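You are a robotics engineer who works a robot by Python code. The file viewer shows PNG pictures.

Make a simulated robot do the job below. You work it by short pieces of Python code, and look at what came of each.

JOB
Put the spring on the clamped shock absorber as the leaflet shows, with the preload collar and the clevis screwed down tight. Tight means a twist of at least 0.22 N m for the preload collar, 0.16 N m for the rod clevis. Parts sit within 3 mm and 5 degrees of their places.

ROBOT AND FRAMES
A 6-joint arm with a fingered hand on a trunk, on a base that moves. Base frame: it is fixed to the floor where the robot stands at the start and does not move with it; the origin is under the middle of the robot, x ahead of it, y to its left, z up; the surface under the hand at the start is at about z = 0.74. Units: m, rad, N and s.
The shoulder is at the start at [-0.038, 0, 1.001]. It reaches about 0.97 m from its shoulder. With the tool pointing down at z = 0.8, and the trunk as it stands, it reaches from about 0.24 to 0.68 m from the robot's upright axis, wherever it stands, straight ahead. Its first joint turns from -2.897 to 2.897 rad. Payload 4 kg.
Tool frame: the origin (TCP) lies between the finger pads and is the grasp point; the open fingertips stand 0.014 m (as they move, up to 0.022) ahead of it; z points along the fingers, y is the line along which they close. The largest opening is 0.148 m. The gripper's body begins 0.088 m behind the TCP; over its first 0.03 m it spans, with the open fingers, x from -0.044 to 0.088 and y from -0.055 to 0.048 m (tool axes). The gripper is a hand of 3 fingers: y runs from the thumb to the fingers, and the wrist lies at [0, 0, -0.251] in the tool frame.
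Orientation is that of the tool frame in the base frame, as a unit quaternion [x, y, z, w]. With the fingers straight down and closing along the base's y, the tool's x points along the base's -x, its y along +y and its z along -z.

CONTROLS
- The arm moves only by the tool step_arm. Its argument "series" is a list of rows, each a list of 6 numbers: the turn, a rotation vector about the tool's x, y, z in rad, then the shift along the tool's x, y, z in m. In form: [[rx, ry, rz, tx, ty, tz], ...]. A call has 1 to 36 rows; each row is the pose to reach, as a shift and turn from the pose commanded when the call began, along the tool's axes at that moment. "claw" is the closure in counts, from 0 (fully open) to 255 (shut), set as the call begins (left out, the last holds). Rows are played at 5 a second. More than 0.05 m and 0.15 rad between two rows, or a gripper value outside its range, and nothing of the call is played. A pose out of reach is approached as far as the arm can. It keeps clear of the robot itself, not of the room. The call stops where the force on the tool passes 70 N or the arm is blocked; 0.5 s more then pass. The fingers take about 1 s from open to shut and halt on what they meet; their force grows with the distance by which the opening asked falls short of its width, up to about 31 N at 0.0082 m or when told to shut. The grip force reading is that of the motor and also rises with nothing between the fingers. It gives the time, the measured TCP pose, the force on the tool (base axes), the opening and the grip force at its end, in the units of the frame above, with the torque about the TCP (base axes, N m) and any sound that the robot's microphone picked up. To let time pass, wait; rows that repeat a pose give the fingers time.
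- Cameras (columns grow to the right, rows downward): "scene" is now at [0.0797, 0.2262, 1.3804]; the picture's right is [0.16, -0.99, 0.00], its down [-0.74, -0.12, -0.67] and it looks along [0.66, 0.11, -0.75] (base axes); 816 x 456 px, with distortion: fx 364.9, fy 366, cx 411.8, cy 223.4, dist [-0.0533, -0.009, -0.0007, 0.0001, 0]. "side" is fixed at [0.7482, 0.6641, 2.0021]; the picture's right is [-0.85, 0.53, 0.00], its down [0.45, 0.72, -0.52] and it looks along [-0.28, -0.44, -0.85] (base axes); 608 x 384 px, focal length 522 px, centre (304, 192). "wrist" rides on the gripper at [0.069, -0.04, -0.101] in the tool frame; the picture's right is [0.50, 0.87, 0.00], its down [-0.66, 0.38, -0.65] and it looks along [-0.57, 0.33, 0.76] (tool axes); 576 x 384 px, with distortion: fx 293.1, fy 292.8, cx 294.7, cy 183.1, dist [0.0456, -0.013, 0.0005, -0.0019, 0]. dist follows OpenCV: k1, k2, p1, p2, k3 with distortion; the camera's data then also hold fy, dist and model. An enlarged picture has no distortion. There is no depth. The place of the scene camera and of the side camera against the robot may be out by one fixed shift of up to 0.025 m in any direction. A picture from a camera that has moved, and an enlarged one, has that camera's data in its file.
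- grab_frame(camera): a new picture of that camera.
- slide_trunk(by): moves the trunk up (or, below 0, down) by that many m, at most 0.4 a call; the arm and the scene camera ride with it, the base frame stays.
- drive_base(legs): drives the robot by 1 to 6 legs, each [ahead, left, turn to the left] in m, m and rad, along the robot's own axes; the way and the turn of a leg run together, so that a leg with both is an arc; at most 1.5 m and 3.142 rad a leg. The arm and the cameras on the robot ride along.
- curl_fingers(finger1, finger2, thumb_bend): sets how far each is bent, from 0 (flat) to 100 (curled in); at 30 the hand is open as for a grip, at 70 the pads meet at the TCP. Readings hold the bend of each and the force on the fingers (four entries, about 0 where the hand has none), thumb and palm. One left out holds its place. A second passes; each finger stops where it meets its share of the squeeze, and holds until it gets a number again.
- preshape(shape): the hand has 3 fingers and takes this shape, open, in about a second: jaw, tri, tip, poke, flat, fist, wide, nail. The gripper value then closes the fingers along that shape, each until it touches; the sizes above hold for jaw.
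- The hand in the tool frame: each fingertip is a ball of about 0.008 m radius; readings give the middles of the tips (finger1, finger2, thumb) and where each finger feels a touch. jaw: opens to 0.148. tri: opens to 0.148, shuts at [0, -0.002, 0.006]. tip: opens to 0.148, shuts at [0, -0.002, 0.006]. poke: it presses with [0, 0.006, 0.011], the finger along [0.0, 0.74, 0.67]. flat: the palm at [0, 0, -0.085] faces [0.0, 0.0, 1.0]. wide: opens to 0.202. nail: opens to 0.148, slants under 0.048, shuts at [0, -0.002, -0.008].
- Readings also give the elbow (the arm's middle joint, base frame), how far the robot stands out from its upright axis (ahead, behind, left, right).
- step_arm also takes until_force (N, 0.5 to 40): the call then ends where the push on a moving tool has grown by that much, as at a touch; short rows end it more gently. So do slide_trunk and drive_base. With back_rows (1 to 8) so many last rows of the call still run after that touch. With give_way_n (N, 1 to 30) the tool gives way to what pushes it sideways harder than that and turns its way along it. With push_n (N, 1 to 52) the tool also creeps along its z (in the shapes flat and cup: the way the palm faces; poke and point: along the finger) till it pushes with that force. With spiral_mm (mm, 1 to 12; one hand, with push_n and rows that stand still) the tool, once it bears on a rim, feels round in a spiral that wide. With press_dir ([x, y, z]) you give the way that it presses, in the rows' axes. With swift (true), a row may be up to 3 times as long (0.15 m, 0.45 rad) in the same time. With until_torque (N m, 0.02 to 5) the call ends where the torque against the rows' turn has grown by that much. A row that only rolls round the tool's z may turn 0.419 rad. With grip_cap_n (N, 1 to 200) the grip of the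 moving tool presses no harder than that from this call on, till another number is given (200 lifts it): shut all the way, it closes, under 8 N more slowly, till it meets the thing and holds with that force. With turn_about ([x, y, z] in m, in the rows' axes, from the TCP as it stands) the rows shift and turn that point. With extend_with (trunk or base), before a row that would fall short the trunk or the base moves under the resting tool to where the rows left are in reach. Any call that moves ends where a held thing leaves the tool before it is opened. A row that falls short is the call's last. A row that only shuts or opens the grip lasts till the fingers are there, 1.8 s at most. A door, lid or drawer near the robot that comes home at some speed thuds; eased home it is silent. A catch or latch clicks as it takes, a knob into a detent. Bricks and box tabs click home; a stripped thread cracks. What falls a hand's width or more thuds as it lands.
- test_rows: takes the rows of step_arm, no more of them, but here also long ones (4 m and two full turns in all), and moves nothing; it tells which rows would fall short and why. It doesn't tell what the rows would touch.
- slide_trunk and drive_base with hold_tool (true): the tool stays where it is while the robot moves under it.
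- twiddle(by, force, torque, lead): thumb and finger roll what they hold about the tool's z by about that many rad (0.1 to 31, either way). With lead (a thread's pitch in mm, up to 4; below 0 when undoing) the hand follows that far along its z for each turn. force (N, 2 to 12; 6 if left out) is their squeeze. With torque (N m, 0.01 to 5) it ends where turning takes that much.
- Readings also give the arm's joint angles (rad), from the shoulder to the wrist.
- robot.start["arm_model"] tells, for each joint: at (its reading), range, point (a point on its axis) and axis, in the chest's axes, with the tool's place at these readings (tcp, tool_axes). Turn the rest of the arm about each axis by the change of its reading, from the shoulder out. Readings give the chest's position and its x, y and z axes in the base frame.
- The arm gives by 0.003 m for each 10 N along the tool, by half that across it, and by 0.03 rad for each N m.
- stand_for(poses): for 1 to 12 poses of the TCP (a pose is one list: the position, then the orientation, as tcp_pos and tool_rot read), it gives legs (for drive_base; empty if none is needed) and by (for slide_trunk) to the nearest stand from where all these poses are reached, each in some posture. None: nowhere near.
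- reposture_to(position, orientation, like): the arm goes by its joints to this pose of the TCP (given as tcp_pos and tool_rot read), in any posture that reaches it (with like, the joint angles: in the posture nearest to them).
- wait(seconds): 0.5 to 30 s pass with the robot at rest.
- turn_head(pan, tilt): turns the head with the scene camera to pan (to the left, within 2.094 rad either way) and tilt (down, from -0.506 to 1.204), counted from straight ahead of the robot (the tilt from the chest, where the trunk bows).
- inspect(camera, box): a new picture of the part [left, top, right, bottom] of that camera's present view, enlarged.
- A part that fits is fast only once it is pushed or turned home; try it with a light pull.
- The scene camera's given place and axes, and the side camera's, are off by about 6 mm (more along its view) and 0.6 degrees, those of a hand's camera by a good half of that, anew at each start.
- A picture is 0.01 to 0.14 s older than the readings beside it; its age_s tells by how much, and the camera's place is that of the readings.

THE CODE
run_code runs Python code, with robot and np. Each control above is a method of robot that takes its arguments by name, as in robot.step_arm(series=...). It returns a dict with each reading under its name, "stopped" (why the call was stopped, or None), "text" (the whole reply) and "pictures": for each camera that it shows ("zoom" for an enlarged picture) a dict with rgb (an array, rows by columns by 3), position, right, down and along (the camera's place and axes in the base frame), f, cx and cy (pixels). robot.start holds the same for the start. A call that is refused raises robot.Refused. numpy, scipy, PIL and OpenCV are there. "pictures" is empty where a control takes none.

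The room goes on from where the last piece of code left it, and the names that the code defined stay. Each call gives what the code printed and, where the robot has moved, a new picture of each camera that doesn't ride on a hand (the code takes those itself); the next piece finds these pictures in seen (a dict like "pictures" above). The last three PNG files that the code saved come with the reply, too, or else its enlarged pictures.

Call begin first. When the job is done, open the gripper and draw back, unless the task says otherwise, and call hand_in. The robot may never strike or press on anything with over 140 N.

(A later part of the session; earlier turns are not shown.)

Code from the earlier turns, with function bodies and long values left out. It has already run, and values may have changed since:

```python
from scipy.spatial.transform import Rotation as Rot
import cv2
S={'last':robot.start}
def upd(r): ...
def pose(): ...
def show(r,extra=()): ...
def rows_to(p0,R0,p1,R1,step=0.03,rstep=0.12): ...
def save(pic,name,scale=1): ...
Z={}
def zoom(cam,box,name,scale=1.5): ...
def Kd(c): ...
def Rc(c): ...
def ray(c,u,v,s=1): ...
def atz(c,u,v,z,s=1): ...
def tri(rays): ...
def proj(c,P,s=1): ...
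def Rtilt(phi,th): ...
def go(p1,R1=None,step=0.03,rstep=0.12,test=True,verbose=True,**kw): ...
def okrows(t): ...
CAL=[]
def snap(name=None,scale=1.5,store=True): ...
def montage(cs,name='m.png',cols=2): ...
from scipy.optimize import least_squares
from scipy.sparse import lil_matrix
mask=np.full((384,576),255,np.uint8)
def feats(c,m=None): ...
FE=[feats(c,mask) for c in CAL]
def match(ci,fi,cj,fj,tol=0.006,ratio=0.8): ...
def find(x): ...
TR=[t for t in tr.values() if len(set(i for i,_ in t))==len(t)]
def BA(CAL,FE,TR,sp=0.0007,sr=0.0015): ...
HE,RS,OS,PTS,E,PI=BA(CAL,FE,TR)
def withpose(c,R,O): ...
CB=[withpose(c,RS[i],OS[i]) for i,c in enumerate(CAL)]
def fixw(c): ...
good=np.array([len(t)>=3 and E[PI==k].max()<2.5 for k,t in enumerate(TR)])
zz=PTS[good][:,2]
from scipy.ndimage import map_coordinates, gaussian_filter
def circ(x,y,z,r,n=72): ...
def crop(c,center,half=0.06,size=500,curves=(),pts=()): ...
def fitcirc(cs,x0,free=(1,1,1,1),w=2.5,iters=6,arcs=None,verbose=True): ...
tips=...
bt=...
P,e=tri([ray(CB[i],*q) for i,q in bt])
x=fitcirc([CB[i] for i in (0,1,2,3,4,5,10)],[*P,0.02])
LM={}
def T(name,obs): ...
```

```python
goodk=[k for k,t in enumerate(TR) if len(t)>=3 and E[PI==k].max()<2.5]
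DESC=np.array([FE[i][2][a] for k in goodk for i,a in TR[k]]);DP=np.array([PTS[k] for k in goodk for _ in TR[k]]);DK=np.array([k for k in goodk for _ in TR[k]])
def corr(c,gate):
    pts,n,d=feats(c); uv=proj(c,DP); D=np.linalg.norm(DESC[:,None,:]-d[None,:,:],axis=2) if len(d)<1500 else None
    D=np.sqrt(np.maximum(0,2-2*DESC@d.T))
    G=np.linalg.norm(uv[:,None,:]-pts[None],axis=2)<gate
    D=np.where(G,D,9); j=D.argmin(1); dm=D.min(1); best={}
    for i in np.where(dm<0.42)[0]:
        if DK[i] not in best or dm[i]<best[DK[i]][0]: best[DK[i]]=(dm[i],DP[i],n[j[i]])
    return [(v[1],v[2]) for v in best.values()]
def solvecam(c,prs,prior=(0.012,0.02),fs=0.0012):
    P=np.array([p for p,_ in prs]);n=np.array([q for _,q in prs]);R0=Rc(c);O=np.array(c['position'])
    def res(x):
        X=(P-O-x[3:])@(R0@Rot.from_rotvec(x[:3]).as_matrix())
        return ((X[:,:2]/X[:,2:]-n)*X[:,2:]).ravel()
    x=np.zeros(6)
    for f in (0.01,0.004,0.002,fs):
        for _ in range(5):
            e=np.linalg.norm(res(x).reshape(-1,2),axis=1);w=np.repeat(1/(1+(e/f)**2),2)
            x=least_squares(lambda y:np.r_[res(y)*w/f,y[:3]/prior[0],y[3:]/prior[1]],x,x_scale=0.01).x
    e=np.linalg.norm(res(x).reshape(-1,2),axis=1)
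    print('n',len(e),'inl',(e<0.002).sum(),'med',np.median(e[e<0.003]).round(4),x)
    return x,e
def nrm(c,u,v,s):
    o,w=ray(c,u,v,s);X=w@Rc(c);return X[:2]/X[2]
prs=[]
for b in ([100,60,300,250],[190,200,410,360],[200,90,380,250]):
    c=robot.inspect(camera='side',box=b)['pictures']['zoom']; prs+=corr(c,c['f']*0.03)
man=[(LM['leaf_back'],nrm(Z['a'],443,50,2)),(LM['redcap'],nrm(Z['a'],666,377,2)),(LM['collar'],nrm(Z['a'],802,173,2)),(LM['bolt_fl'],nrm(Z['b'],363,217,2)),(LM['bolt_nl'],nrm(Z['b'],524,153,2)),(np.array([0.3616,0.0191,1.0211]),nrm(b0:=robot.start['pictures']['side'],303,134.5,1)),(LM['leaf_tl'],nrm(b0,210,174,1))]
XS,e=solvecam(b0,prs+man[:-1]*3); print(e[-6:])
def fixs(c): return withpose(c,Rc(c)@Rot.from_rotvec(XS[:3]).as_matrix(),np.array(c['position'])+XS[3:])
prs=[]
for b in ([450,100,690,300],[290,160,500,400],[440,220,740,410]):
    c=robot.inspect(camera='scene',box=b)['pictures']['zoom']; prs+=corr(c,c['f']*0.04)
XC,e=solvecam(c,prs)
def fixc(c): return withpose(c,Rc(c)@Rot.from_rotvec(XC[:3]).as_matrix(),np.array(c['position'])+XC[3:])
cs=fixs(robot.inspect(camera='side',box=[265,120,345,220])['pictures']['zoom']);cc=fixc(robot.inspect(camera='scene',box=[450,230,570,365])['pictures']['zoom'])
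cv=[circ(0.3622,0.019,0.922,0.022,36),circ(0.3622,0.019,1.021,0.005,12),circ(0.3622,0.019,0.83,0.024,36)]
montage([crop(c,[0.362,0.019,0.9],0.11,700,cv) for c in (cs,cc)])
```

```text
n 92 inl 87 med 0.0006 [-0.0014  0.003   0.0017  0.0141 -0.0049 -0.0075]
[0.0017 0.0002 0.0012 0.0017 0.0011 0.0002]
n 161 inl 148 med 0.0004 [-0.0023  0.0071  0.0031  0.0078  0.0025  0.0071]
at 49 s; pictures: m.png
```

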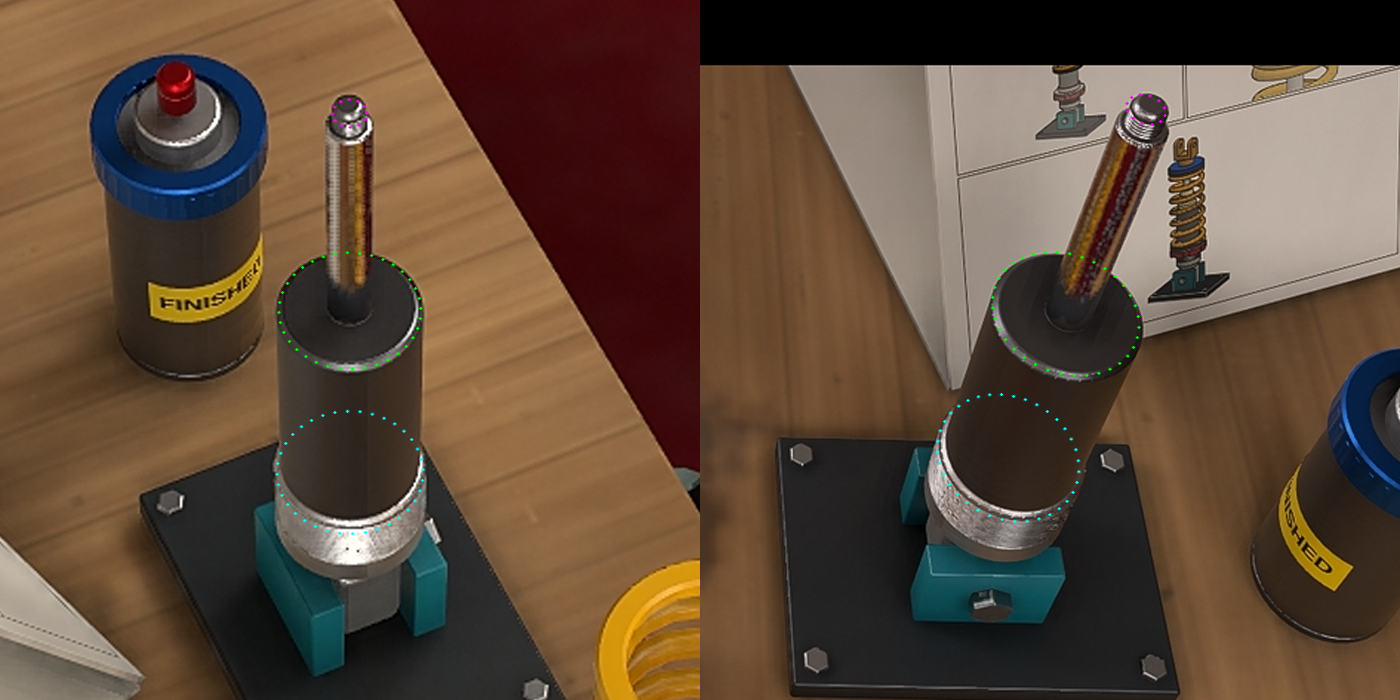

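```python
def zat(cam,P,half=0.05):
    fx={'side':fixs,'scene':fixc,'wrist':fixw}[cam]
    c=fx(robot.grab_frame(camera=cam)['pictures'][cam]); uv=proj(c,P)[0]
    h=half*c['f']/((np.array(P)-c['position'])@Rc(c)[:,2]); H,W=c['rgb'].shape[:2]
    h=max(h,H/12)
    b=[max(0,uv[0]-h),max(0,uv[1]-h),min(W,uv[0]+h),min(H,uv[1]+h)]
    return fx(robot.inspect(camera=cam,box=[int(round(x)) for x in b])['pictures']['zoom'])
V={}
for n,P in [('collar',[0.531,0.163,0.745]),('seat',[0.7085,0.187,0.745]),('bump',[0.43,0.184,0.76]),('blue',[0.378,0.305,0.75]),('clevis',[0.6985,0.2856,0.765]),('spring',[0.327,0.178,0.895]),('thread',[0.3622,0.019,0.82]),('tip',[0.3622,0.019,1.015])]:
    V[n]=[zat('side',P),zat('scene',P)]
F={}
F['col_in']=fitcirc(V['collar'],[0.531,0.163,0.749,0.025],w=8)
F['col_out']=fitcirc(V['collar'],[0.531,0.163,0.749,0.032],w=5)
F['seat_fl']=fitcirc(V['seat'],[0.7085,0.187,0.742,0.036],w=8)
F['seat_top']=fitcirc(V['seat'],[0.7085,0.187,0.752,0.024],w=6)
F['blue']=fitcirc(V['blue'],[0.378,0.305,0.751,0.036],w=15)
F['spring']=fitcirc(V['spring'],[0.327,0.178,0.895,0.027],w=10)
montage([crop(c,F[k[0]][:3],0.05,350,[circ(*F[q],n=30) for q in k]) for n,k in [('collar',['col_in','col_out']),('seat',['seat_fl','seat_top']),('blue',['blue']),('spring',['spring'])] for c in V[n]],cols=4)
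montage([crop(c,P,h,450,cv) for n,P,h,cv in [('thread',[0.3622,0.019,0.82],0.045,[circ(0.3622,0.019,z,0.0245,24) for z in (0.835,0.82,0.81)]),('tip',[0.3622,0.019,1.012],0.02,[circ(0.3622,0.019,1.021,0.005,16),circ(0.3622,0.019,1.011,0.007,16)]),('bump',[0.43,0.184,0.76],0.035,[circ(0.43,0.184,0.739,0.017,16),circ(0.43,0.184,0.775,0.01,16)])] for c in V[n]],'m2.png',cols=2)
```

```text
fit [0.532  0.1617 0.7483 0.0254] n 177 med mm 0.146
fit [0.532  0.1616 0.7488 0.0339] n 157 med mm 0.179
fit [0.7095 0.186  0.7408 0.0369] n 180 med mm 0.164
fit [0.7095 0.186  0.7528 0.0234] n 180 med mm 0.166
fit [0.3784 0.3069 0.7523 0.0356] n 180 med mm 0.217
fit [0.3277 0.1761 0.8863 0.0289] n 161 med mm 0.721
at 49 s; pictures: m.png, m2.png
```

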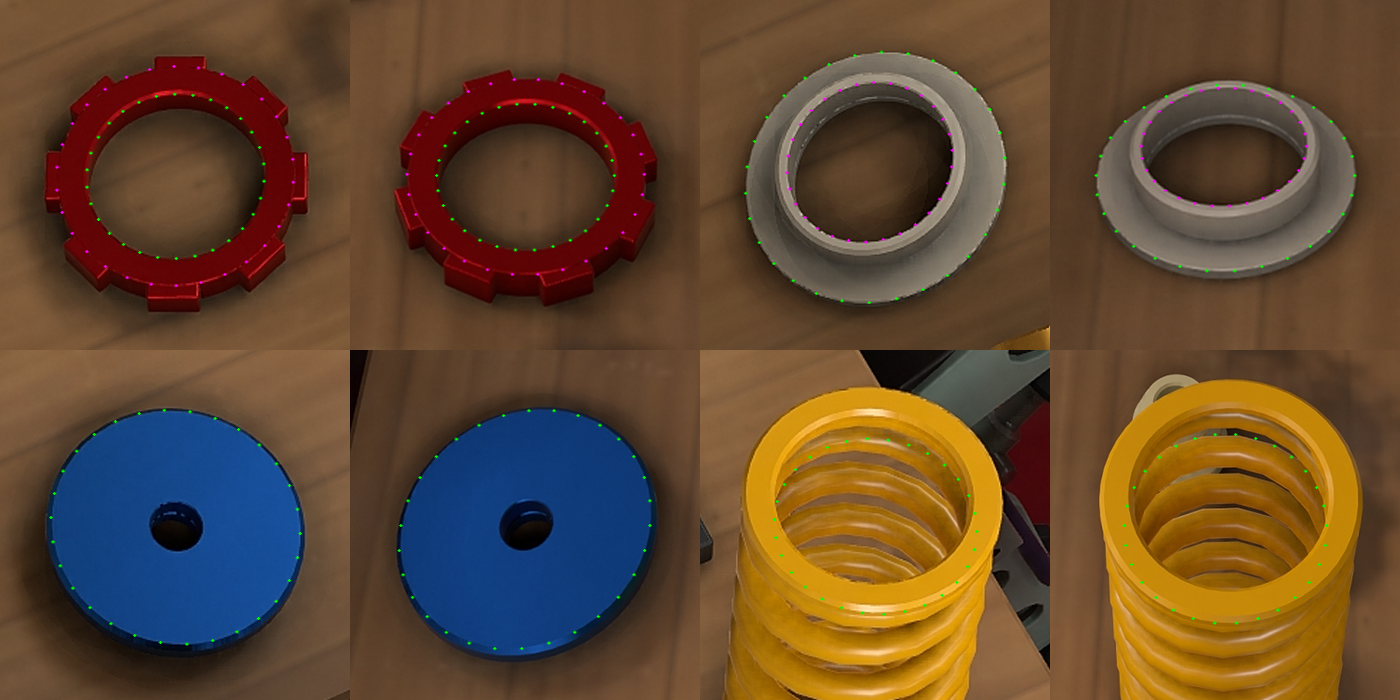

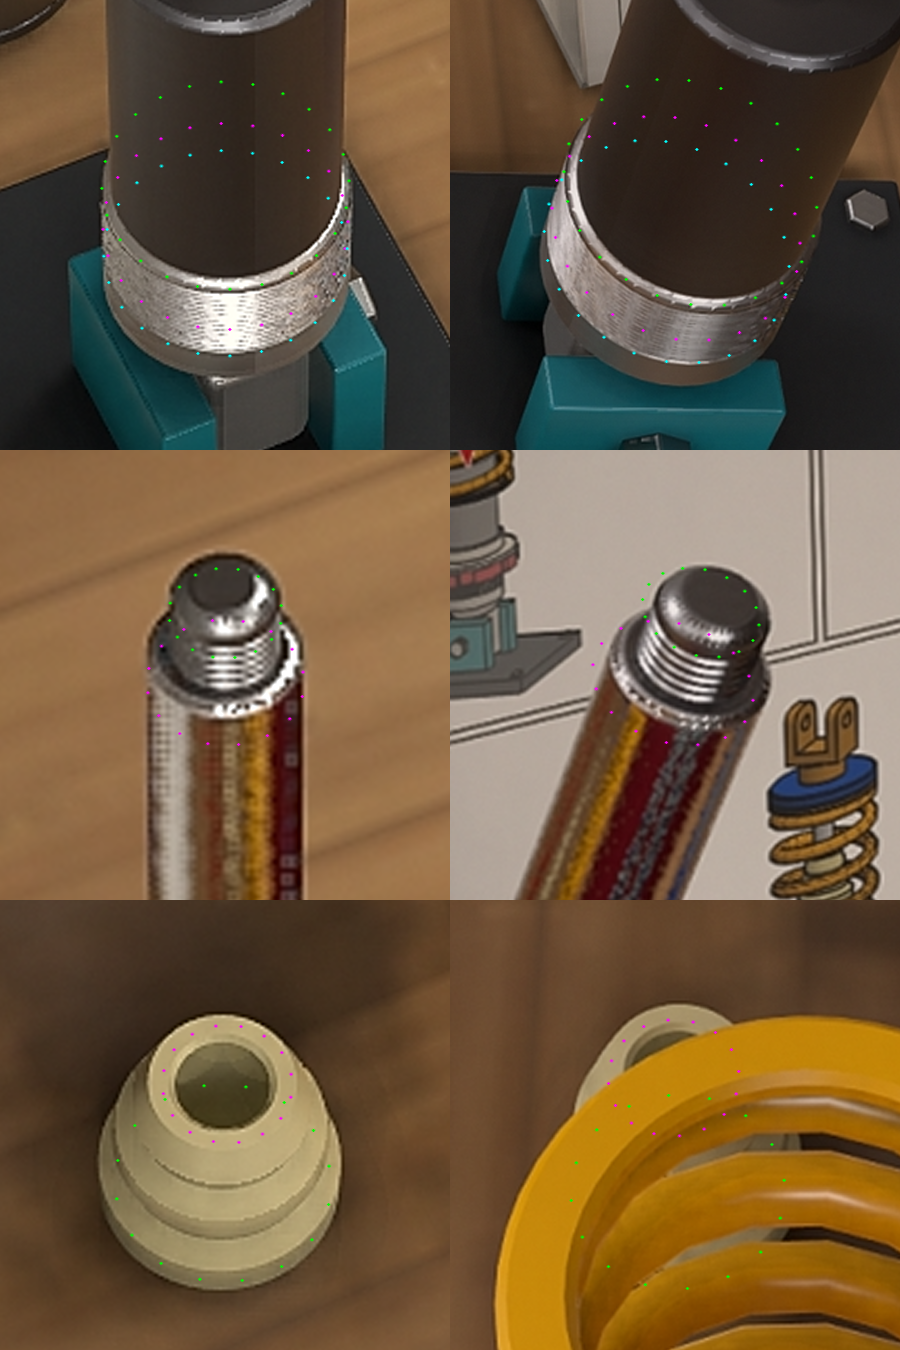

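```python
AX=np.array([0.3622,0.0190]); ZT=0.7385
c=fixc(robot.grab_frame(camera='scene')['pictures']['scene'])
for q in [(295,400),(400,403),(500,405),(600,406),(700,406),(780,405),(343,173),(740,182)]: print(q,atz(c,*q,ZT))
s_=fixs(robot.grab_frame(camera='side')['pictures']['side'])
for q in [(405,284),(330,158),(246,16),(365,216)]: print('side',q,atz(s_,*q,ZT))
def tcp_for(center,phi,th,gy,gz=0.006,gx=0):
    R=Rtilt(phi,th); return np.array(center,float)-R.apply([gx,gy,gz]),R
def P7(p,R): return [float(x) for x in np.r_[p,R.as_quat()]]
sets={'screw':[P7(*tcp_for([*AX,z],ph,40,0.025)) for ph in (-15,10,45) for z in (0.835,)]+[P7(*tcp_for([*AX,1.05],15,40,0.025))],
'seat':[P7([0.7095,0.186,0.755],Rtilt(0,0)),P7([0.7095,0.186,0.85],Rtilt(0,0))],
'clevis':[P7([0.6985,0.2856,0.775],Rtilt(0,0)),P7([0.6985,0.2856,0.87],Rtilt(0,0))],
'edge':[P7(*tcp_for([0.27,-0.27,0.747],ph,40,0.025)) for ph in (-10,)],
'spring':[P7([*AX,1.19],Rtilt(0,0)),P7([0.327,0.177,0.88],Rtilt(0,0)),P7([0.327,0.177,1.19],Rtilt(0,0))]}
for k,v in sets.items(): print(k,robot.stand_for(poses=v)['text'])
print(robot.stand_for(poses=sets['screw']+sets['edge']+sets['spring'])['text'])
```

```text
(295, 400) [0.2789 0.3775 0.7385]
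(400, 403) [0.2574 0.2022 0.7385]
(500, 405) [0.2356 0.0369 0.7385]
(600, 406) [ 0.212  -0.1311  0.7385]
(700, 406) [ 0.1842 -0.3082  0.7385]
(780, 405) [ 0.1543 -0.4668  0.7385]
(343, 173) [0.8459 0.305  0.7385]
(740, 182) [ 0.7055 -0.7896  0.7385]
side (405, 284) [0.279  0.377  0.7385]
side (330, 158) [ 0.2239 -0.051   0.7385]
side (246, 16) [ 0.1356 -0.7231  0.7385]
side (365, 216) [0.2501 0.162  0.7385]
screw legs: None
by: None
seat legs: None
by: None
clevis legs: None
by: None
edge legs: []
by: 0.0
spring legs: []
by: 0.1
legs: None
by: None
at 49 s; pictures: scene, side
```

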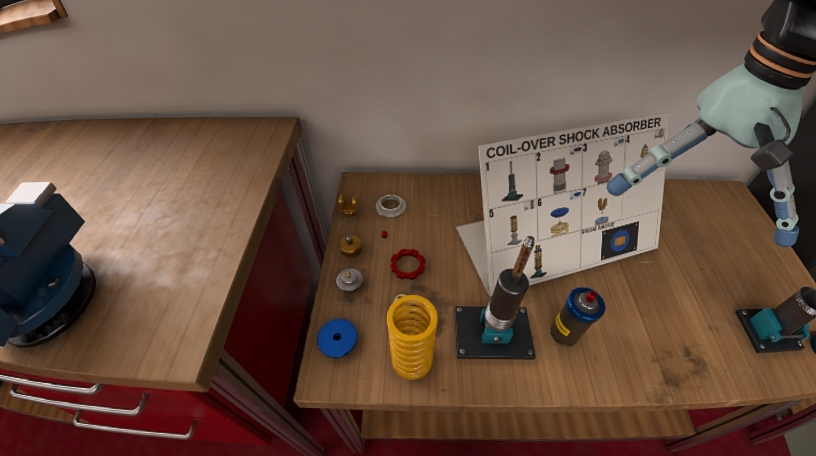

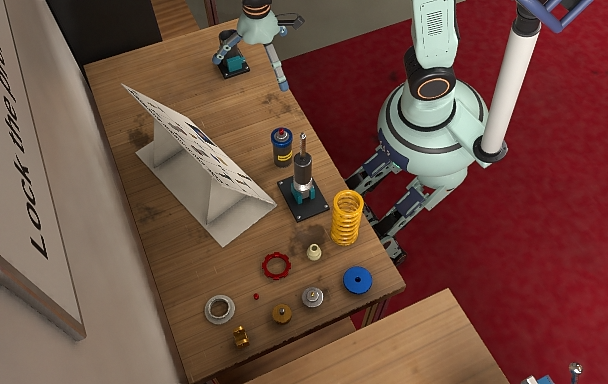

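```python
AM=robot.start['arm_model']
JP=np.array(AM['point']);JA=np.array(AM['axis']);Q0=np.array(AM['at']);JR=np.array(AM['range']);IDX=[0,1,3,4,5,6]
JA=JA/np.maximum(1e-9,np.linalg.norm(JA,axis=1))[:,None]
def FK(q,chest=None):
    R=np.eye(3);t=np.zeros(3);pts=[]
    for i in IDX:
        Ri=Rot.from_rotvec(JA[i]*(q[i]-Q0[i])).as_matrix()
        pts.append(R@JP[i]+t)
        t=t+R@(JP[i]-Ri@JP[i]);R=R@Ri
    p=R@np.array(AM['tcp'])+t;Rt=R@np.array(AM['tool_axes']).T
    if chest is None: chest=chestof(S['last'])
    cp,cR=chest
    return cp+cR@p,cR@Rt,[cp+cR@x for x in pts]
def chestof(r): return np.array(r['chest position']),np.array(r['chest axes']).T
r=S['last'];print(FK(r['joint angles'])[:2],r['tcp_pos'],pose()[1].as_matrix())
CH={}
for by in [0.08,0.08,-0.16,-0.05,-0.05]:
    r=upd(robot.slide_trunk(by=by,hold_tool=True)); print(r['stopped'],r['tcp_pos'],r['trunk travel left (down, up)'],r['chest position'],r['chest axes'],r['stands out'],r['robot x, y, heading'])
    CH[round(-0.15-r['trunk travel left (down, up)'][0],3)*-1*-1]=chestof(r)
```

```text
(array([ 0.3622, -0.1663,  1.0986]), array([[-0.5012,  0.8654,  0.0034],
       [ 0.8654,  0.5011,  0.0029],
       [ 0.0008,  0.0043, -1.0001]])) [0.3613, -0.1665, 1.0986] [[-0.5023  0.8647  0.0027]
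 [ 0.8647  0.5023  0.0007]
 [-0.0007  0.0027 -1.    ]]
None [0.3617, -0.1663, 1.0981] [-0.23, 0.087] [-0.0622, 0.0001, 1.0834] [[0.9861, 0.0, -0.1663], [0.0, 1.0, 0.0], [0.1663, 0.0, 0.9861]] [0.466, 0.301, 0.342, 0.26] [0.0011, -0.0021, 0.003]
None [0.3632, -0.1671, 1.0972] [-0.31, 0.007] [-0.0383, -0.0003, 1.1652] [[0.9967, 0.0, -0.0813], [0.0, 1.0, 0.0], [0.0813, 0.0, 0.9967]] [0.465, 0.26, 0.342, 0.26] [0.0011, -0.0021, 0.003]
None [0.3618, -0.1679, 1.1003] [-0.15, 0.167] [-0.0675, -0.0001, 1.008] [[0.9807, 0.0, -0.1957], [0.0, 1.0, 0.0], [0.1957, 0.0, 0.9807]] [0.465, 0.316, 0.342, 0.26] [0.0011, -0.0021, 0.003]
None [0.3616, -0.1677, 1.1001] [-0.1, 0.217] [-0.062, 0.0003, 0.957] [[0.9767, 0.0, -0.2148], [0.0, 1.0, 0.0], [0.2148, 0.0, 0.9767]] [0.465, 0.318, 0.342, 0.26] [0.0011, -0.0021, 0.003]
None [0.3615, -0.1676, 1.0999] [-0.05, 0.267] [-0.0512, 0.0003, 0.9049] [[0.9719, 0.0, -0.2353], [0.0, 1.0, 0.0], [0.2353, 0.0, 0.9719]] [0.465, 0.314, 0.342, 0.26] [0.0011, -0.0021, 0.003]
at 59 s; pictures: scene, side
```

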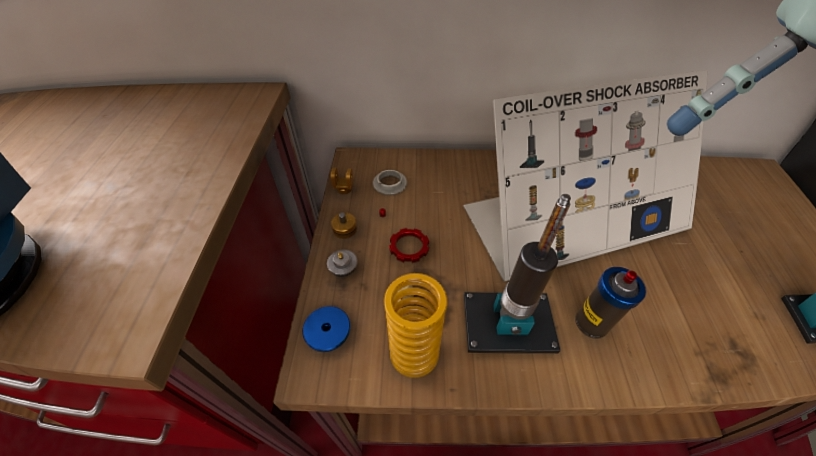

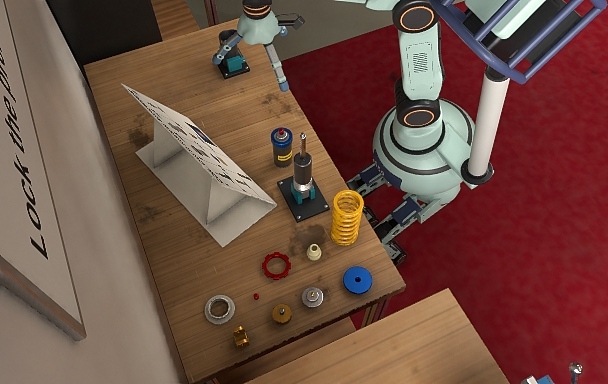

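```python
r=upd(robot.slide_trunk(by=0.10,hold_tool=True)); print(r['chest position'],r['trunk travel left (down, up)'])
upd(robot.turn_head(pan=-0.5,tilt=1.2))
go([0.26,-0.25,1.05],Rtilt(150,0))
c=snap('w0',store=False); WL=fixw(c)
zoom('side',[320,60,520,290],'a',2)
```

```text
[-0.0669, -0.0008, 1.0048] [-0.15, 0.167]
TEST: would fall short: row 15, 16, 17, 18 (row 15: joint 6 at its end (1 is at the shoulder); short by 0.003 m and 0.035 rad; another posture of the arm reaches the last pose; with extend_with the robot looks for a place from which the rows are in reach)
fingertips at the last pose, as now bent (base frame): [[0.169, -0.303, 1.057], [0.259, -0.146, 1.057], [0.35, -0.301, 1.057]]
Traceback (most recent call last):
  File "code19", line 4, in <module>
    go([0.26,-0.25,1.05],Rtilt(150,0))
    ~~^^^^^^^^^^^^^^^^^^^^^^^^^^^^^^^^
  File "code8", line 14, in go
    if not okrows(t): print('TEST:',t['text']); raise RuntimeError('unreachable')
                                                ^^^^^^^^^^^^^^^^^^^^^^^^^^^^^^^^^
RuntimeError: unreachable
at 62 s; pictures: scene, side
```

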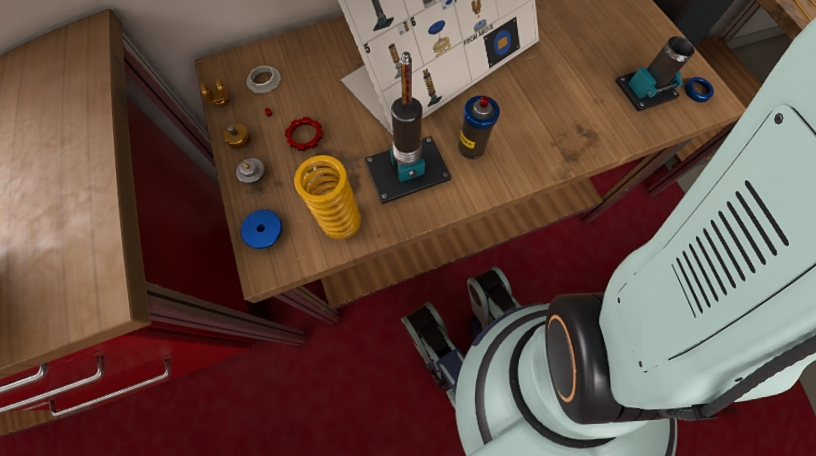

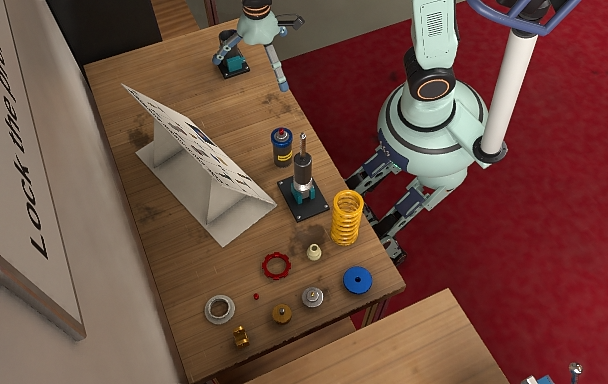

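```python
c=fixc(seen['scene']); 
print('Lknee',tri([ray(c,415,310),ray(CB[4],181,868-768),ray(CB[5],163,75)]))
print('Rknee',tri([ray(c,484,276),ray(CB[3],758-576,478-384),ray(CB[4],240,911-768)]))
c0=fixc(robot.start['pictures']['scene'])
print('shelf corner',tri([ray(c,332,306),ray(c0,392,436)]))
for z in (0.15,0.2,0.3): print(atz(c,332,306,z),atz(c,600,203,z))
print('leg foot',atz(c,336,322,0),atz(c,303,342,0))
print('bench corner',tri([ray(c,147,320),ray(c0,268,347),ray(s_,450,289)]))
print('bench back',tri([ray(c,110,10),ray(c0,395,112)]))
print('body front',[atz(c,478,335,z) for z in (0.6,0.7,0.75)])
zoom('scene',[380,240,600,456],'a'); zoom('side',[320,60,520,290],'b',2)
```

```text
Lknee (array([0.1344, 0.1202, 0.5437]), [0.0064, 0.022, 0.0216])
Rknee (array([ 0.1329, -0.0564,  0.5707]), [0.0088, 0.0187, 0.012])
shelf corner (array([0.3043, 0.3124, 0.2302]), [0.0042, 0.0042])
[0.3256 0.3185 0.15  ] [ 0.19   -0.6968  0.15  ]
[0.3141 0.3128 0.2   ] [ 0.1841 -0.6604  0.2   ]
[0.2911 0.3013 0.3   ] [ 0.1724 -0.5876  0.3   ]
leg foot [0.3008 0.3469 0.    ] [0.2936 0.4806 0.    ]
bench corner (array([0.2595, 0.4666, 0.8777]), [0.0057, 0.0061, 0.0073])
bench back (array([0.9692, 0.4149, 0.8381]), [0.0024, 0.0024])
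body front [array([0.0296, 0.0353, 0.6   ]), array([0.0322, 0.0545, 0.7   ]), array([0.0335, 0.0641, 0.75  ])]
a {'position': [0.0412, 0.178, 1.3481], 'right': [-0.4775, -0.8786, 0.0], 'down': [-0.819, 0.4451, -0.3621], 'along': [0.3182, -0.1729, -0.9321], 'f': 729.1, 'cx': 243.7, 'cy': -33.1, 'age_s': 0.128} (453, 816, 3)
b {'position': [0.7482, 0.6641, 2.0021], 'right': [-0.8486, 0.529, 0.0], 'down': [0.4506, 0.7227, -0.5241], 'along': [-0.2773, -0.4447, -0.8517], 'f': 872.3, 'cx': 110.3, 'cy': 220.4, 'age_s': 0.123} (384, 608, 3)
at 62 s; pictures: a.png, b.png
```

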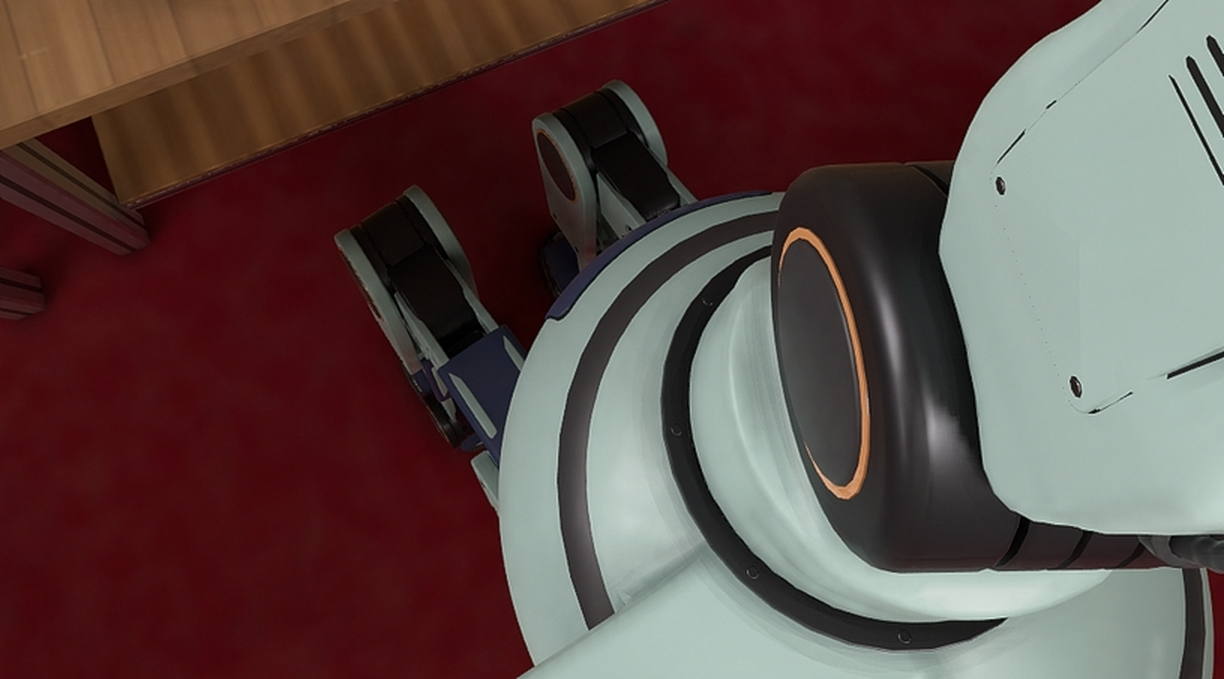

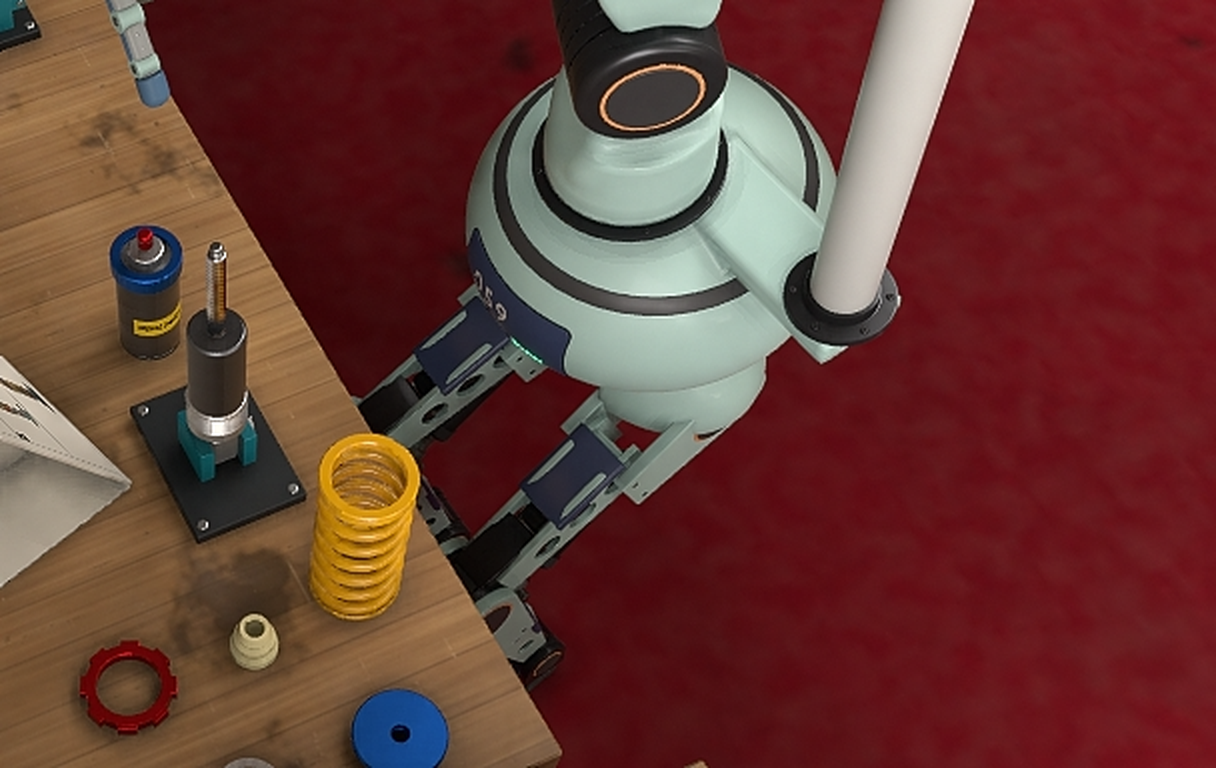

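```python
HH=[-0.15,-0.1,-0.05,0,0.08,0.16];CX=[-0.036,-0.0512,-0.062,-0.0672,-0.0622,-0.0383];CZ=[0.855,0.9049,0.957,1.0066,1.0834,1.1652];CT=[0.26,0.2375,0.2165,0.197,0.167,0.0814]
def chest_at(bx,by,h,yaw=0):
    Rz=Rot.from_euler('z',yaw).as_matrix()
    return np.array([bx,by,0])+Rz@np.array([np.interp(h,HH,CX),0,np.interp(h,HH,CZ)]),Rz@Rot.from_euler('y',np.interp(h,HH,CT)).as_matrix()
def IK(p,R,chest=None,q0=None):
    q=np.array(q0 if q0 is not None else S['last']['joint angles'],float)
    def res(x):
        qq=q.copy();qq[IDX]=x;pp,RR,_=FK(qq,chest)
        return np.r_[pp-p,0.25*Rot.from_matrix(R.as_matrix().T@RR).as_rotvec()]
    x0=np.clip(q[IDX],JR[IDX,0]+1e-3,JR[IDX,1]-1e-3)
    s=least_squares(res,x0,bounds=(JR[IDX,0],JR[IDX,1]));q[IDX]=s.x
    return q,np.linalg.norm(s.fun),min((s.x-JR[IDX,0]).min(),(JR[IDX,1]-s.x).min())
qn=np.array([0,-0.2,0,1.9,0,1.0,0])
tests={'screw-15':tcp_for([*AX,0.835],-15,40,0.025),'screw15':tcp_for([*AX,0.835],15,40,0.025),'screw45':tcp_for([*AX,0.835],45,40,0.025),'high':tcp_for([*AX,1.05],15,40,0.025),'high0':tcp_for([*AX,1.05],0,40,0.025),
'edge':tcp_for([0.236,-0.30,0.747],-7,40,0.025),'edgeV':(np.array([0.236,-0.30,0.753]),Rtilt(-7,0)),'collar':(np.array([0.532,0.162,0.753]),Rtilt(0,0)),'springhi':(np.array([*AX,1.19]),Rtilt(0,0))}
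for bx,by,h in [(-0.12,0,0),(-0.12,0,0.08),(-0.18,0,0),(-0.18,0,-0.08),(-0.15,-0.05,0)]:
    print('stand',bx,by,h)
    for k,(p,R) in tests.items():
        q,e,m=IK(p,R,chest_at(bx,by,h),qn); print('  ',k,np.round(q[IDX],2),round(e,4),round(m,2))
for k,p in [('seat',[0.7095,0.186,0.757]),('clevis',[0.6985,0.2856,0.775]),('stage',[0.36,-0.30,0.775])]:
    q,e,m=IK(np.array(p),Rtilt(0,0),chest_at(0.10,0.07,0.06),qn); print('  ',k,np.round(q[IDX],2),round(e,4),round(m,2),np.round(FK(q,chest_at(0.10,0.07,0.06))[2][2],3))
```

```text
stand -0.12 0 0
   screw-15 [-0.2   0.24  2.35  0.85 -0.43 -0.47] 0.0 0.22
   screw15 [ 0.09  0.23  2.37 -0.65 -0.39  0.35] 0.0 0.2
   screw45 [ 0.29  0.33  2.17  1.49  0.65 -2.39] 0.0 0.4
   high [ 0.1  -0.22  2.14  0.61  0.43 -0.83] 0.0 0.43
   high0 [-0.07 -0.24  2.16 -0.16  0.33  0.19] 0.0 0.41
   edge [ 0.9   0.57  2.33 -0.98 -0.74  0.29] 0.0 0.24
   edgeV [ 0.66  0.53  1.85  0.21  0.62 -0.7 ] 0.0 0.72
   collar [-0.24  1.07  0.63 -0.05  1.25  0.25] 0.0 0.59
   springhi [-0.04  0.24  0.9  -0.01  1.8   0.04] 0.0 0.2
stand -0.12 0 0.08
   screw-15 [-0.19  0.49  2.35  0.58 -0.59 -0.16] 0.0 0.22
   screw15 [ 0.08  0.48  2.37 -0.42 -0.59  0.1 ] 0.0 0.2
   screw45 [ 0.28  0.55  2.17  1.75  0.65 -2.71] 0.0 0.29
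   high [ 0.09 -0.09  2.28  1.13  0.26 -1.38] 0.0 0.29
   high0 [-0.06 -0.1   2.3  -0.53  0.09  0.57] 0.0 0.27
   edge [ 0.88  0.82  2.26 -0.82 -0.82  0.09] 0.0 0.31
   edgeV [ 0.65  0.71  1.84  0.23  0.46 -0.72] 0.0 0.72
   collar [-0.23  1.21  0.64 -0.04  1.13  0.25] 0.0 0.61
   springhi [-0.04  0.2   1.24 -0.01  1.54  0.04] 0.0 0.47
stand -0.18 0 0
   screw-15 [-0.17  0.32  2.16  1.01 -0.35 -0.67] 0.0 0.41
   screw15 [ 0.07  0.31  2.17 -0.82 -0.31  0.54] 0.0 0.39
   screw45 [ 0.25  0.42  1.96  1.37  0.64 -2.2 ] 0.0 0.6
   high [ 0.08 -0.07  1.96  0.56  0.45 -0.77] 0.0 0.6
   high0 [-0.06 -0.09  1.98 -0.12  0.36  0.15] 0.0 0.58
   edge [ 0.78  0.58  2.2  -0.95 -0.65  0.41] 0.0 0.36
   edgeV [ 0.59  0.61  1.65  0.17  0.72 -0.59] 0.0 0.91
   collar [-0.22  1.27  0.21 -0.04  1.38  0.22] 0.0303 0.18
   springhi [-0.04  0.54  0.38 -0.01  2.01  0.03] 0.0054 0.0
stand -0.18 0 -0.08
   screw-15 [-0.18  0.09  2.16 -1.53  0.31  1.85] 0.0 0.41
   screw15 [ 0.08  0.08  2.17  1.61  0.23 -1.86] 0.0 0.39
   screw45 [ 0.27  0.21  1.97  1.16  0.71 -1.95] 0.0 0.6
   high [ 0.09 -0.2   1.83  0.4   0.65 -0.59] 0.0 0.74
   high0 [-0.06 -0.22  1.85 -0.09  0.59  0.11] 0.0 0.72
   edge [ 0.84  0.34  2.25 -1.24 -0.6   0.71] 0.0 0.32
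   edgeV [ 0.63  0.43  1.67  0.18  0.87 -0.61] 0.0 0.9
   collar [-0.23  1.13  0.21 -0.05  1.5   0.22] 0.0258 0.18
   springhi [-0.04  0.38  0.4  -0.01  2.01  0.04] 0.041 0.0
stand -0.15 -0.05 0
   screw-15 [-0.31  0.3   2.22 -2.    0.44  2.46] 0.0 0.35
   screw15 [-0.06  0.27  2.27 -0.41 -0.31  0.23] 0.0 0.29
   screw45 [ 0.15  0.35  2.1   1.53  0.57 -2.31] 0.0 0.46
   high [-0.07 -0.15  2.06  0.33  0.37 -0.46] 0.0 0.51
   high0 [-0.22 -0.15  2.06 -0.46  0.39  0.57] 0.0 0.51
   edge [ 0.74  0.53  2.38 -0.78 -0.72  0.24] 0.0 0.19
   edgeV [ 0.54  0.51  1.86  0.18  0.61 -0.56] 0.0 0.71
   collar [-0.29  1.28  0.21 -0.06  1.41  0.29] 0.0185 0.18
   springhi [-0.15  0.4   0.64 -0.03  1.91  0.14] 0.0 0.1
   seat [-0.18  0.96  1.09 -0.04  0.93  0.2 ] 0.0 1.05 [0.416 0.128 1.185]
   clevis [-0.33  0.98  1.   -0.07  1.    0.36] 0.0 0.96 [0.406 0.178 1.18 ]
   stage [ 0.9   0.62  1.93  0.29  0.5  -1.14] 0.0 0.64 [ 0.268 -0.124  1.311]
at 62 s; pictures: none, as the robot has not moved
```

```python
qn=np.array([0.5,0.2,0,2.0,1.0,0.7,-1.5])
tests={'screw-10':tcp_for([*AX,0.835],-10,40,0.025),'screw0':tcp_for([*AX,0.835],0,40,0.025),'screw22':tcp_for([*AX,0.835],22,40,0.025),'screw45':tcp_for([*AX,0.835],45,40,0.025),'high':tcp_for([*AX,1.05],22,40,0.025),
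'edge':tcp_for([0.240,-0.28,0.747],-7,40,0.025),'edgeV':(np.array([0.24,-0.28,0.753]),Rtilt(-7,0)),'collar':(np.array([0.532,0.162,0.753]),Rtilt(0,0)),'springhi':(np.array([*AX,1.19]),Rtilt(0,0))}
for bx,by,h in [(-0.10,0.15,0),(-0.10,0.15,-0.05),(-0.12,0.2,-0.03),(-0.10,0.10,-0.08)]:
    print('stand',bx,by,h)
    for k,(p,R) in tests.items():
        q,e,m=IK(p,R,chest_at(bx,by,h),qn); print('  ',k,np.round(q[IDX],2),round(e,4),round(m,2))
```

```text
stand -0.1 0.15 0
   screw-10 [ 0.31  0.22  2.4   2.79  0.38 -2.87] 0.0 0.07
   screw0 [ 0.4   0.24  2.37  2.35  0.44 -2.66] 0.0 0.2
   screw22 [ 0.56  0.32  2.23  1.66  0.64 -2.43] 0.0 0.33
   screw45 [ 0.63  0.43  2.    1.21  0.87 -2.38] 0.0 0.56
   high [ 0.62 -0.09  2.02  0.96  0.86 -1.56] 0.0 0.55
   edge [ 1.1   0.7   1.99  1.73  0.73 -2.52] 0.0 0.48
   edgeV [ 0.86  0.71  1.53  0.21  0.79 -0.88] 0.0 1.04
   collar [-0.02  0.89  0.99 -0.    1.06  0.02] 0.0 0.95
   springhi [ 0.31  0.23  0.92  0.06  1.8  -0.29] 0.0 0.21
stand -0.1 0.15 -0.05
   screw-10 [ 0.33  0.05  2.39  2.52  0.25 -2.6 ] 0.0 0.17
   screw0 [ 0.42  0.08  2.37  2.03  0.37 -2.33] 0.0 0.2
   screw22 [ 0.58  0.17  2.23  1.48  0.66 -2.22] 0.0 0.34
   screw45 [ 0.65  0.31  2.    1.13  0.94 -2.26] 0.0 0.56
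   high [ 0.66 -0.16  1.93  0.9   0.98 -1.45] 0.0 0.63
   edge [ 1.13  0.58  2.01  1.61  0.75 -2.39] 0.0 0.55
   edgeV [ 0.88  0.61  1.53  0.22  0.88 -0.89] 0.0 1.03
   collar [-0.02  0.79  1.01 -0.    1.12  0.02] 0.0 0.88
   springhi [ 0.33  0.3   0.63  0.08  2.01 -0.29] 0.0004 0.0
stand -0.12 0.2 -0.03
   screw-10 [ 0.44  0.19  2.28  2.3   0.31 -2.47] 0.0 0.28
   screw0 [ 0.52  0.22  2.24  1.92  0.43 -2.29] 0.0 0.32
   screw22 [ 0.65  0.31  2.08  1.42  0.7  -2.21] 0.0 0.48
   screw45 [ 0.7   0.45  1.84  1.09  0.98 -2.24] 0.0 0.73
   high [ 0.72 -0.01  1.83  0.92  1.   -1.53] 0.0 0.74
   edge [ 1.13  0.71  1.81  1.52  0.74 -2.27] 0.0 0.73
   edgeV [ 0.9   0.77  1.28  0.2   0.96 -0.88] 0.0 1.04
   collar [ 0.06  0.91  0.84  0.01  1.18 -0.06] 0.0 0.81
   springhi [ 0.42  0.42  0.51  0.09  2.01 -0.37] 0.0045 0.0
stand -0.1 0.1 -0.08
   screw-10 [ 0.18 -0.08  2.42  2.86  0.12 -2.84] 0.0008 0.0
   screw0 [ 0.29 -0.07  2.41  1.99  0.25 -2.18] 0.0 0.16
   screw22 [ 0.48  0.02  2.3   1.45  0.6  -2.08] 0.0 0.27
   screw45 [ 0.57  0.16  2.09  1.14  0.91 -2.18] 0.0 0.47
   high [ 0.56 -0.28  1.94  0.82  0.97 -1.28] 0.0 0.62
   edge [ 1.11  0.42  2.18  1.65  0.75 -2.41] 0.0 0.39
   edgeV [ 0.84  0.45  1.69  0.23  0.86 -0.86] 0.0 0.87
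   collar [-0.1   0.73  1.01 -0.02  1.17  0.11] 0.0 0.84
   springhi [ 0.22  0.21  0.67  0.06  2.01 -0.19] 0.0119 0.0
at 62 s; pictures: none, as the robot has not moved
```

```python
upd(robot.turn_head(pan=-0.1,tilt=0.95))
r=upd(robot.slide_trunk(by=0.06,hold_tool=True))
r=upd(robot.drive_base(legs=[[0.085,0.07,0]])); print(r['text'])
```

```text
time_s: 66.8
tcp_pos: [0.4477, -0.0976, 1.0983]
tool_rot: [0.498, 0.867, 0.0, 0.001]
ft_force: [0.3, 0.4, 0.2]
ft_torque: [0.01, -0.01, 0.02]
grip_width: 0.1662
grasp_force: 0.0
shape: fingers
bend: [10.0, 10.0, 12.0]
finger forces: [0.0, 0.0, 0.0, 0.0, 0.0, 0.1]
fingertips: [[0.0911, 0.0521, -0.0075], [-0.0902, 0.0517, -0.0072], [-0.0001, -0.1049, -0.0071]]
joint angles: [0.456, -0.016, 0.0, 1.744, 0.082, 1.253, -1.0]
elbow: [0.1417, 0.0545, 1.4223]
trunk travel left (down, up): [-0.209, 0.108]
robot x, y, heading: [0.0873, 0.0703, 0.002]
stands out: [0.466, 0.307, 0.342, 0.26]
chest position: [0.0187, 0.0693, 1.062]
chest axes: [[0.9844, 0.0014, -0.1759], [-0.0014, 1.0, -0.0002], [0.1759, 0.0004, 0.9844]]
head pan, tilt: [-0.099, 0.951]
at 67 s; pictures: scene, side
```

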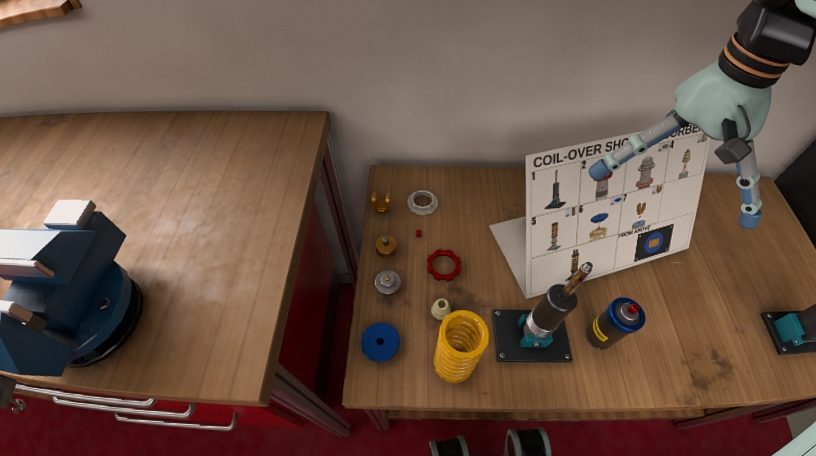

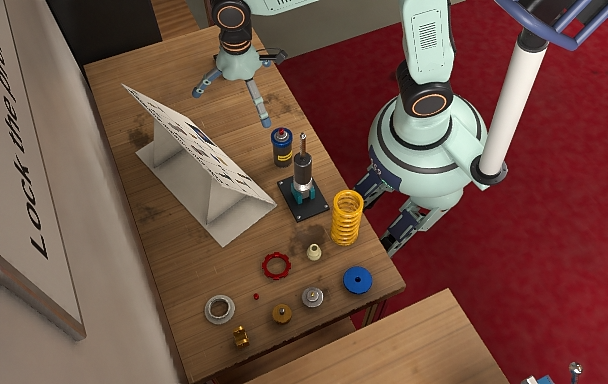

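```python
def locw(c=None):
    c=c or fixw(snap(store=False))
    pts,n,d=feats(c,mask); uv=proj(c,DP)
    D=np.sqrt(np.maximum(0,2-2*DESC@d.T));G=np.linalg.norm(uv[:,None,:]-pts[None],axis=2)<12
    D=np.where(G,D,9); j=D.argmin(1); dm=D.min(1); best={}
    for i in np.where(dm<0.40)[0]:
        if DK[i] not in best or dm[i]<best[DK[i]][0]: best[DK[i]]=(dm[i],DP[i],n[j[i]])
    prs=[(v[1],v[2]) for v in best.values()]
    x,e=solvecam(c,prs,prior=(0.003,0.005),fs=0.0008)
    return withpose(c,Rc(c)@Rot.from_rotvec(x[:3]).as_matrix(),np.array(c['position'])+x[3:]),x
r=upd(robot.preshape(shape='tri')); print(r['fingertips'])
go([0.45,0.06,1.08],Rtilt(30,0),claw=100); print(S['last']['fingertips'],S['last']['bend']); locw()
go([0.53,0.21,1.05],Rtilt(0,0)); locw()
go([0.7095,0.186,0.88],Rtilt(0,0)); print(S['last']['joint angles'],S['last']['elbow'])
c=fixw(snap('w0',store=False))
```

```text
[[0.072, 0.0423, 0.0052], [-0.0702, 0.0405, 0.0048], [-0.0001, -0.0828, 0.0055]]
t 69.3 stop: None | p [0.451, 0.0591, 1.0808] q [0.5, 0.866, -0.002, 0.002] F [0.0, -0.1, -0.7] T [0.03, 0.0, 0.03] w 0.0866 gf 0.0
[[0.0442, 0.0249, 0.0061], [-0.0436, 0.0257, 0.0062], [0.0002, -0.0525, 0.0063]] [47.0, 47.0, 46.0]
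n 103 inl 100 med 0.0003 [ 0.0006 -0.0021 -0.0017 -0.001   0.0007  0.0004]
t 71.1 stop: None | p [0.5305, 0.2107, 1.0506] q [0.709, 0.705, 0.003, -0.002] F [0.5, 0.4, -0.2] T [-0.03, -0.01, 0.01] w 0.0899 gf 0.1
n 25 inl 19 med 0.0005 [ 0.0001 -0.001  -0.0003 -0.0007 -0.0003  0.0011]
t 73.4 stop: None | p [0.7107, 0.1851, 0.8782] q [0.706, 0.709, -0.004, -0.003] F [0.0, 0.4, 0.8] T [0.0, 0.03, -0.01] w 0.09 gf 0.1
[-0.18, 0.843, 0.0, 0.932, -0.033, 1.201, 0.183] [0.3852, 0.1213, 1.222]
at 73 s; pictures: scene, side, w0.png
```

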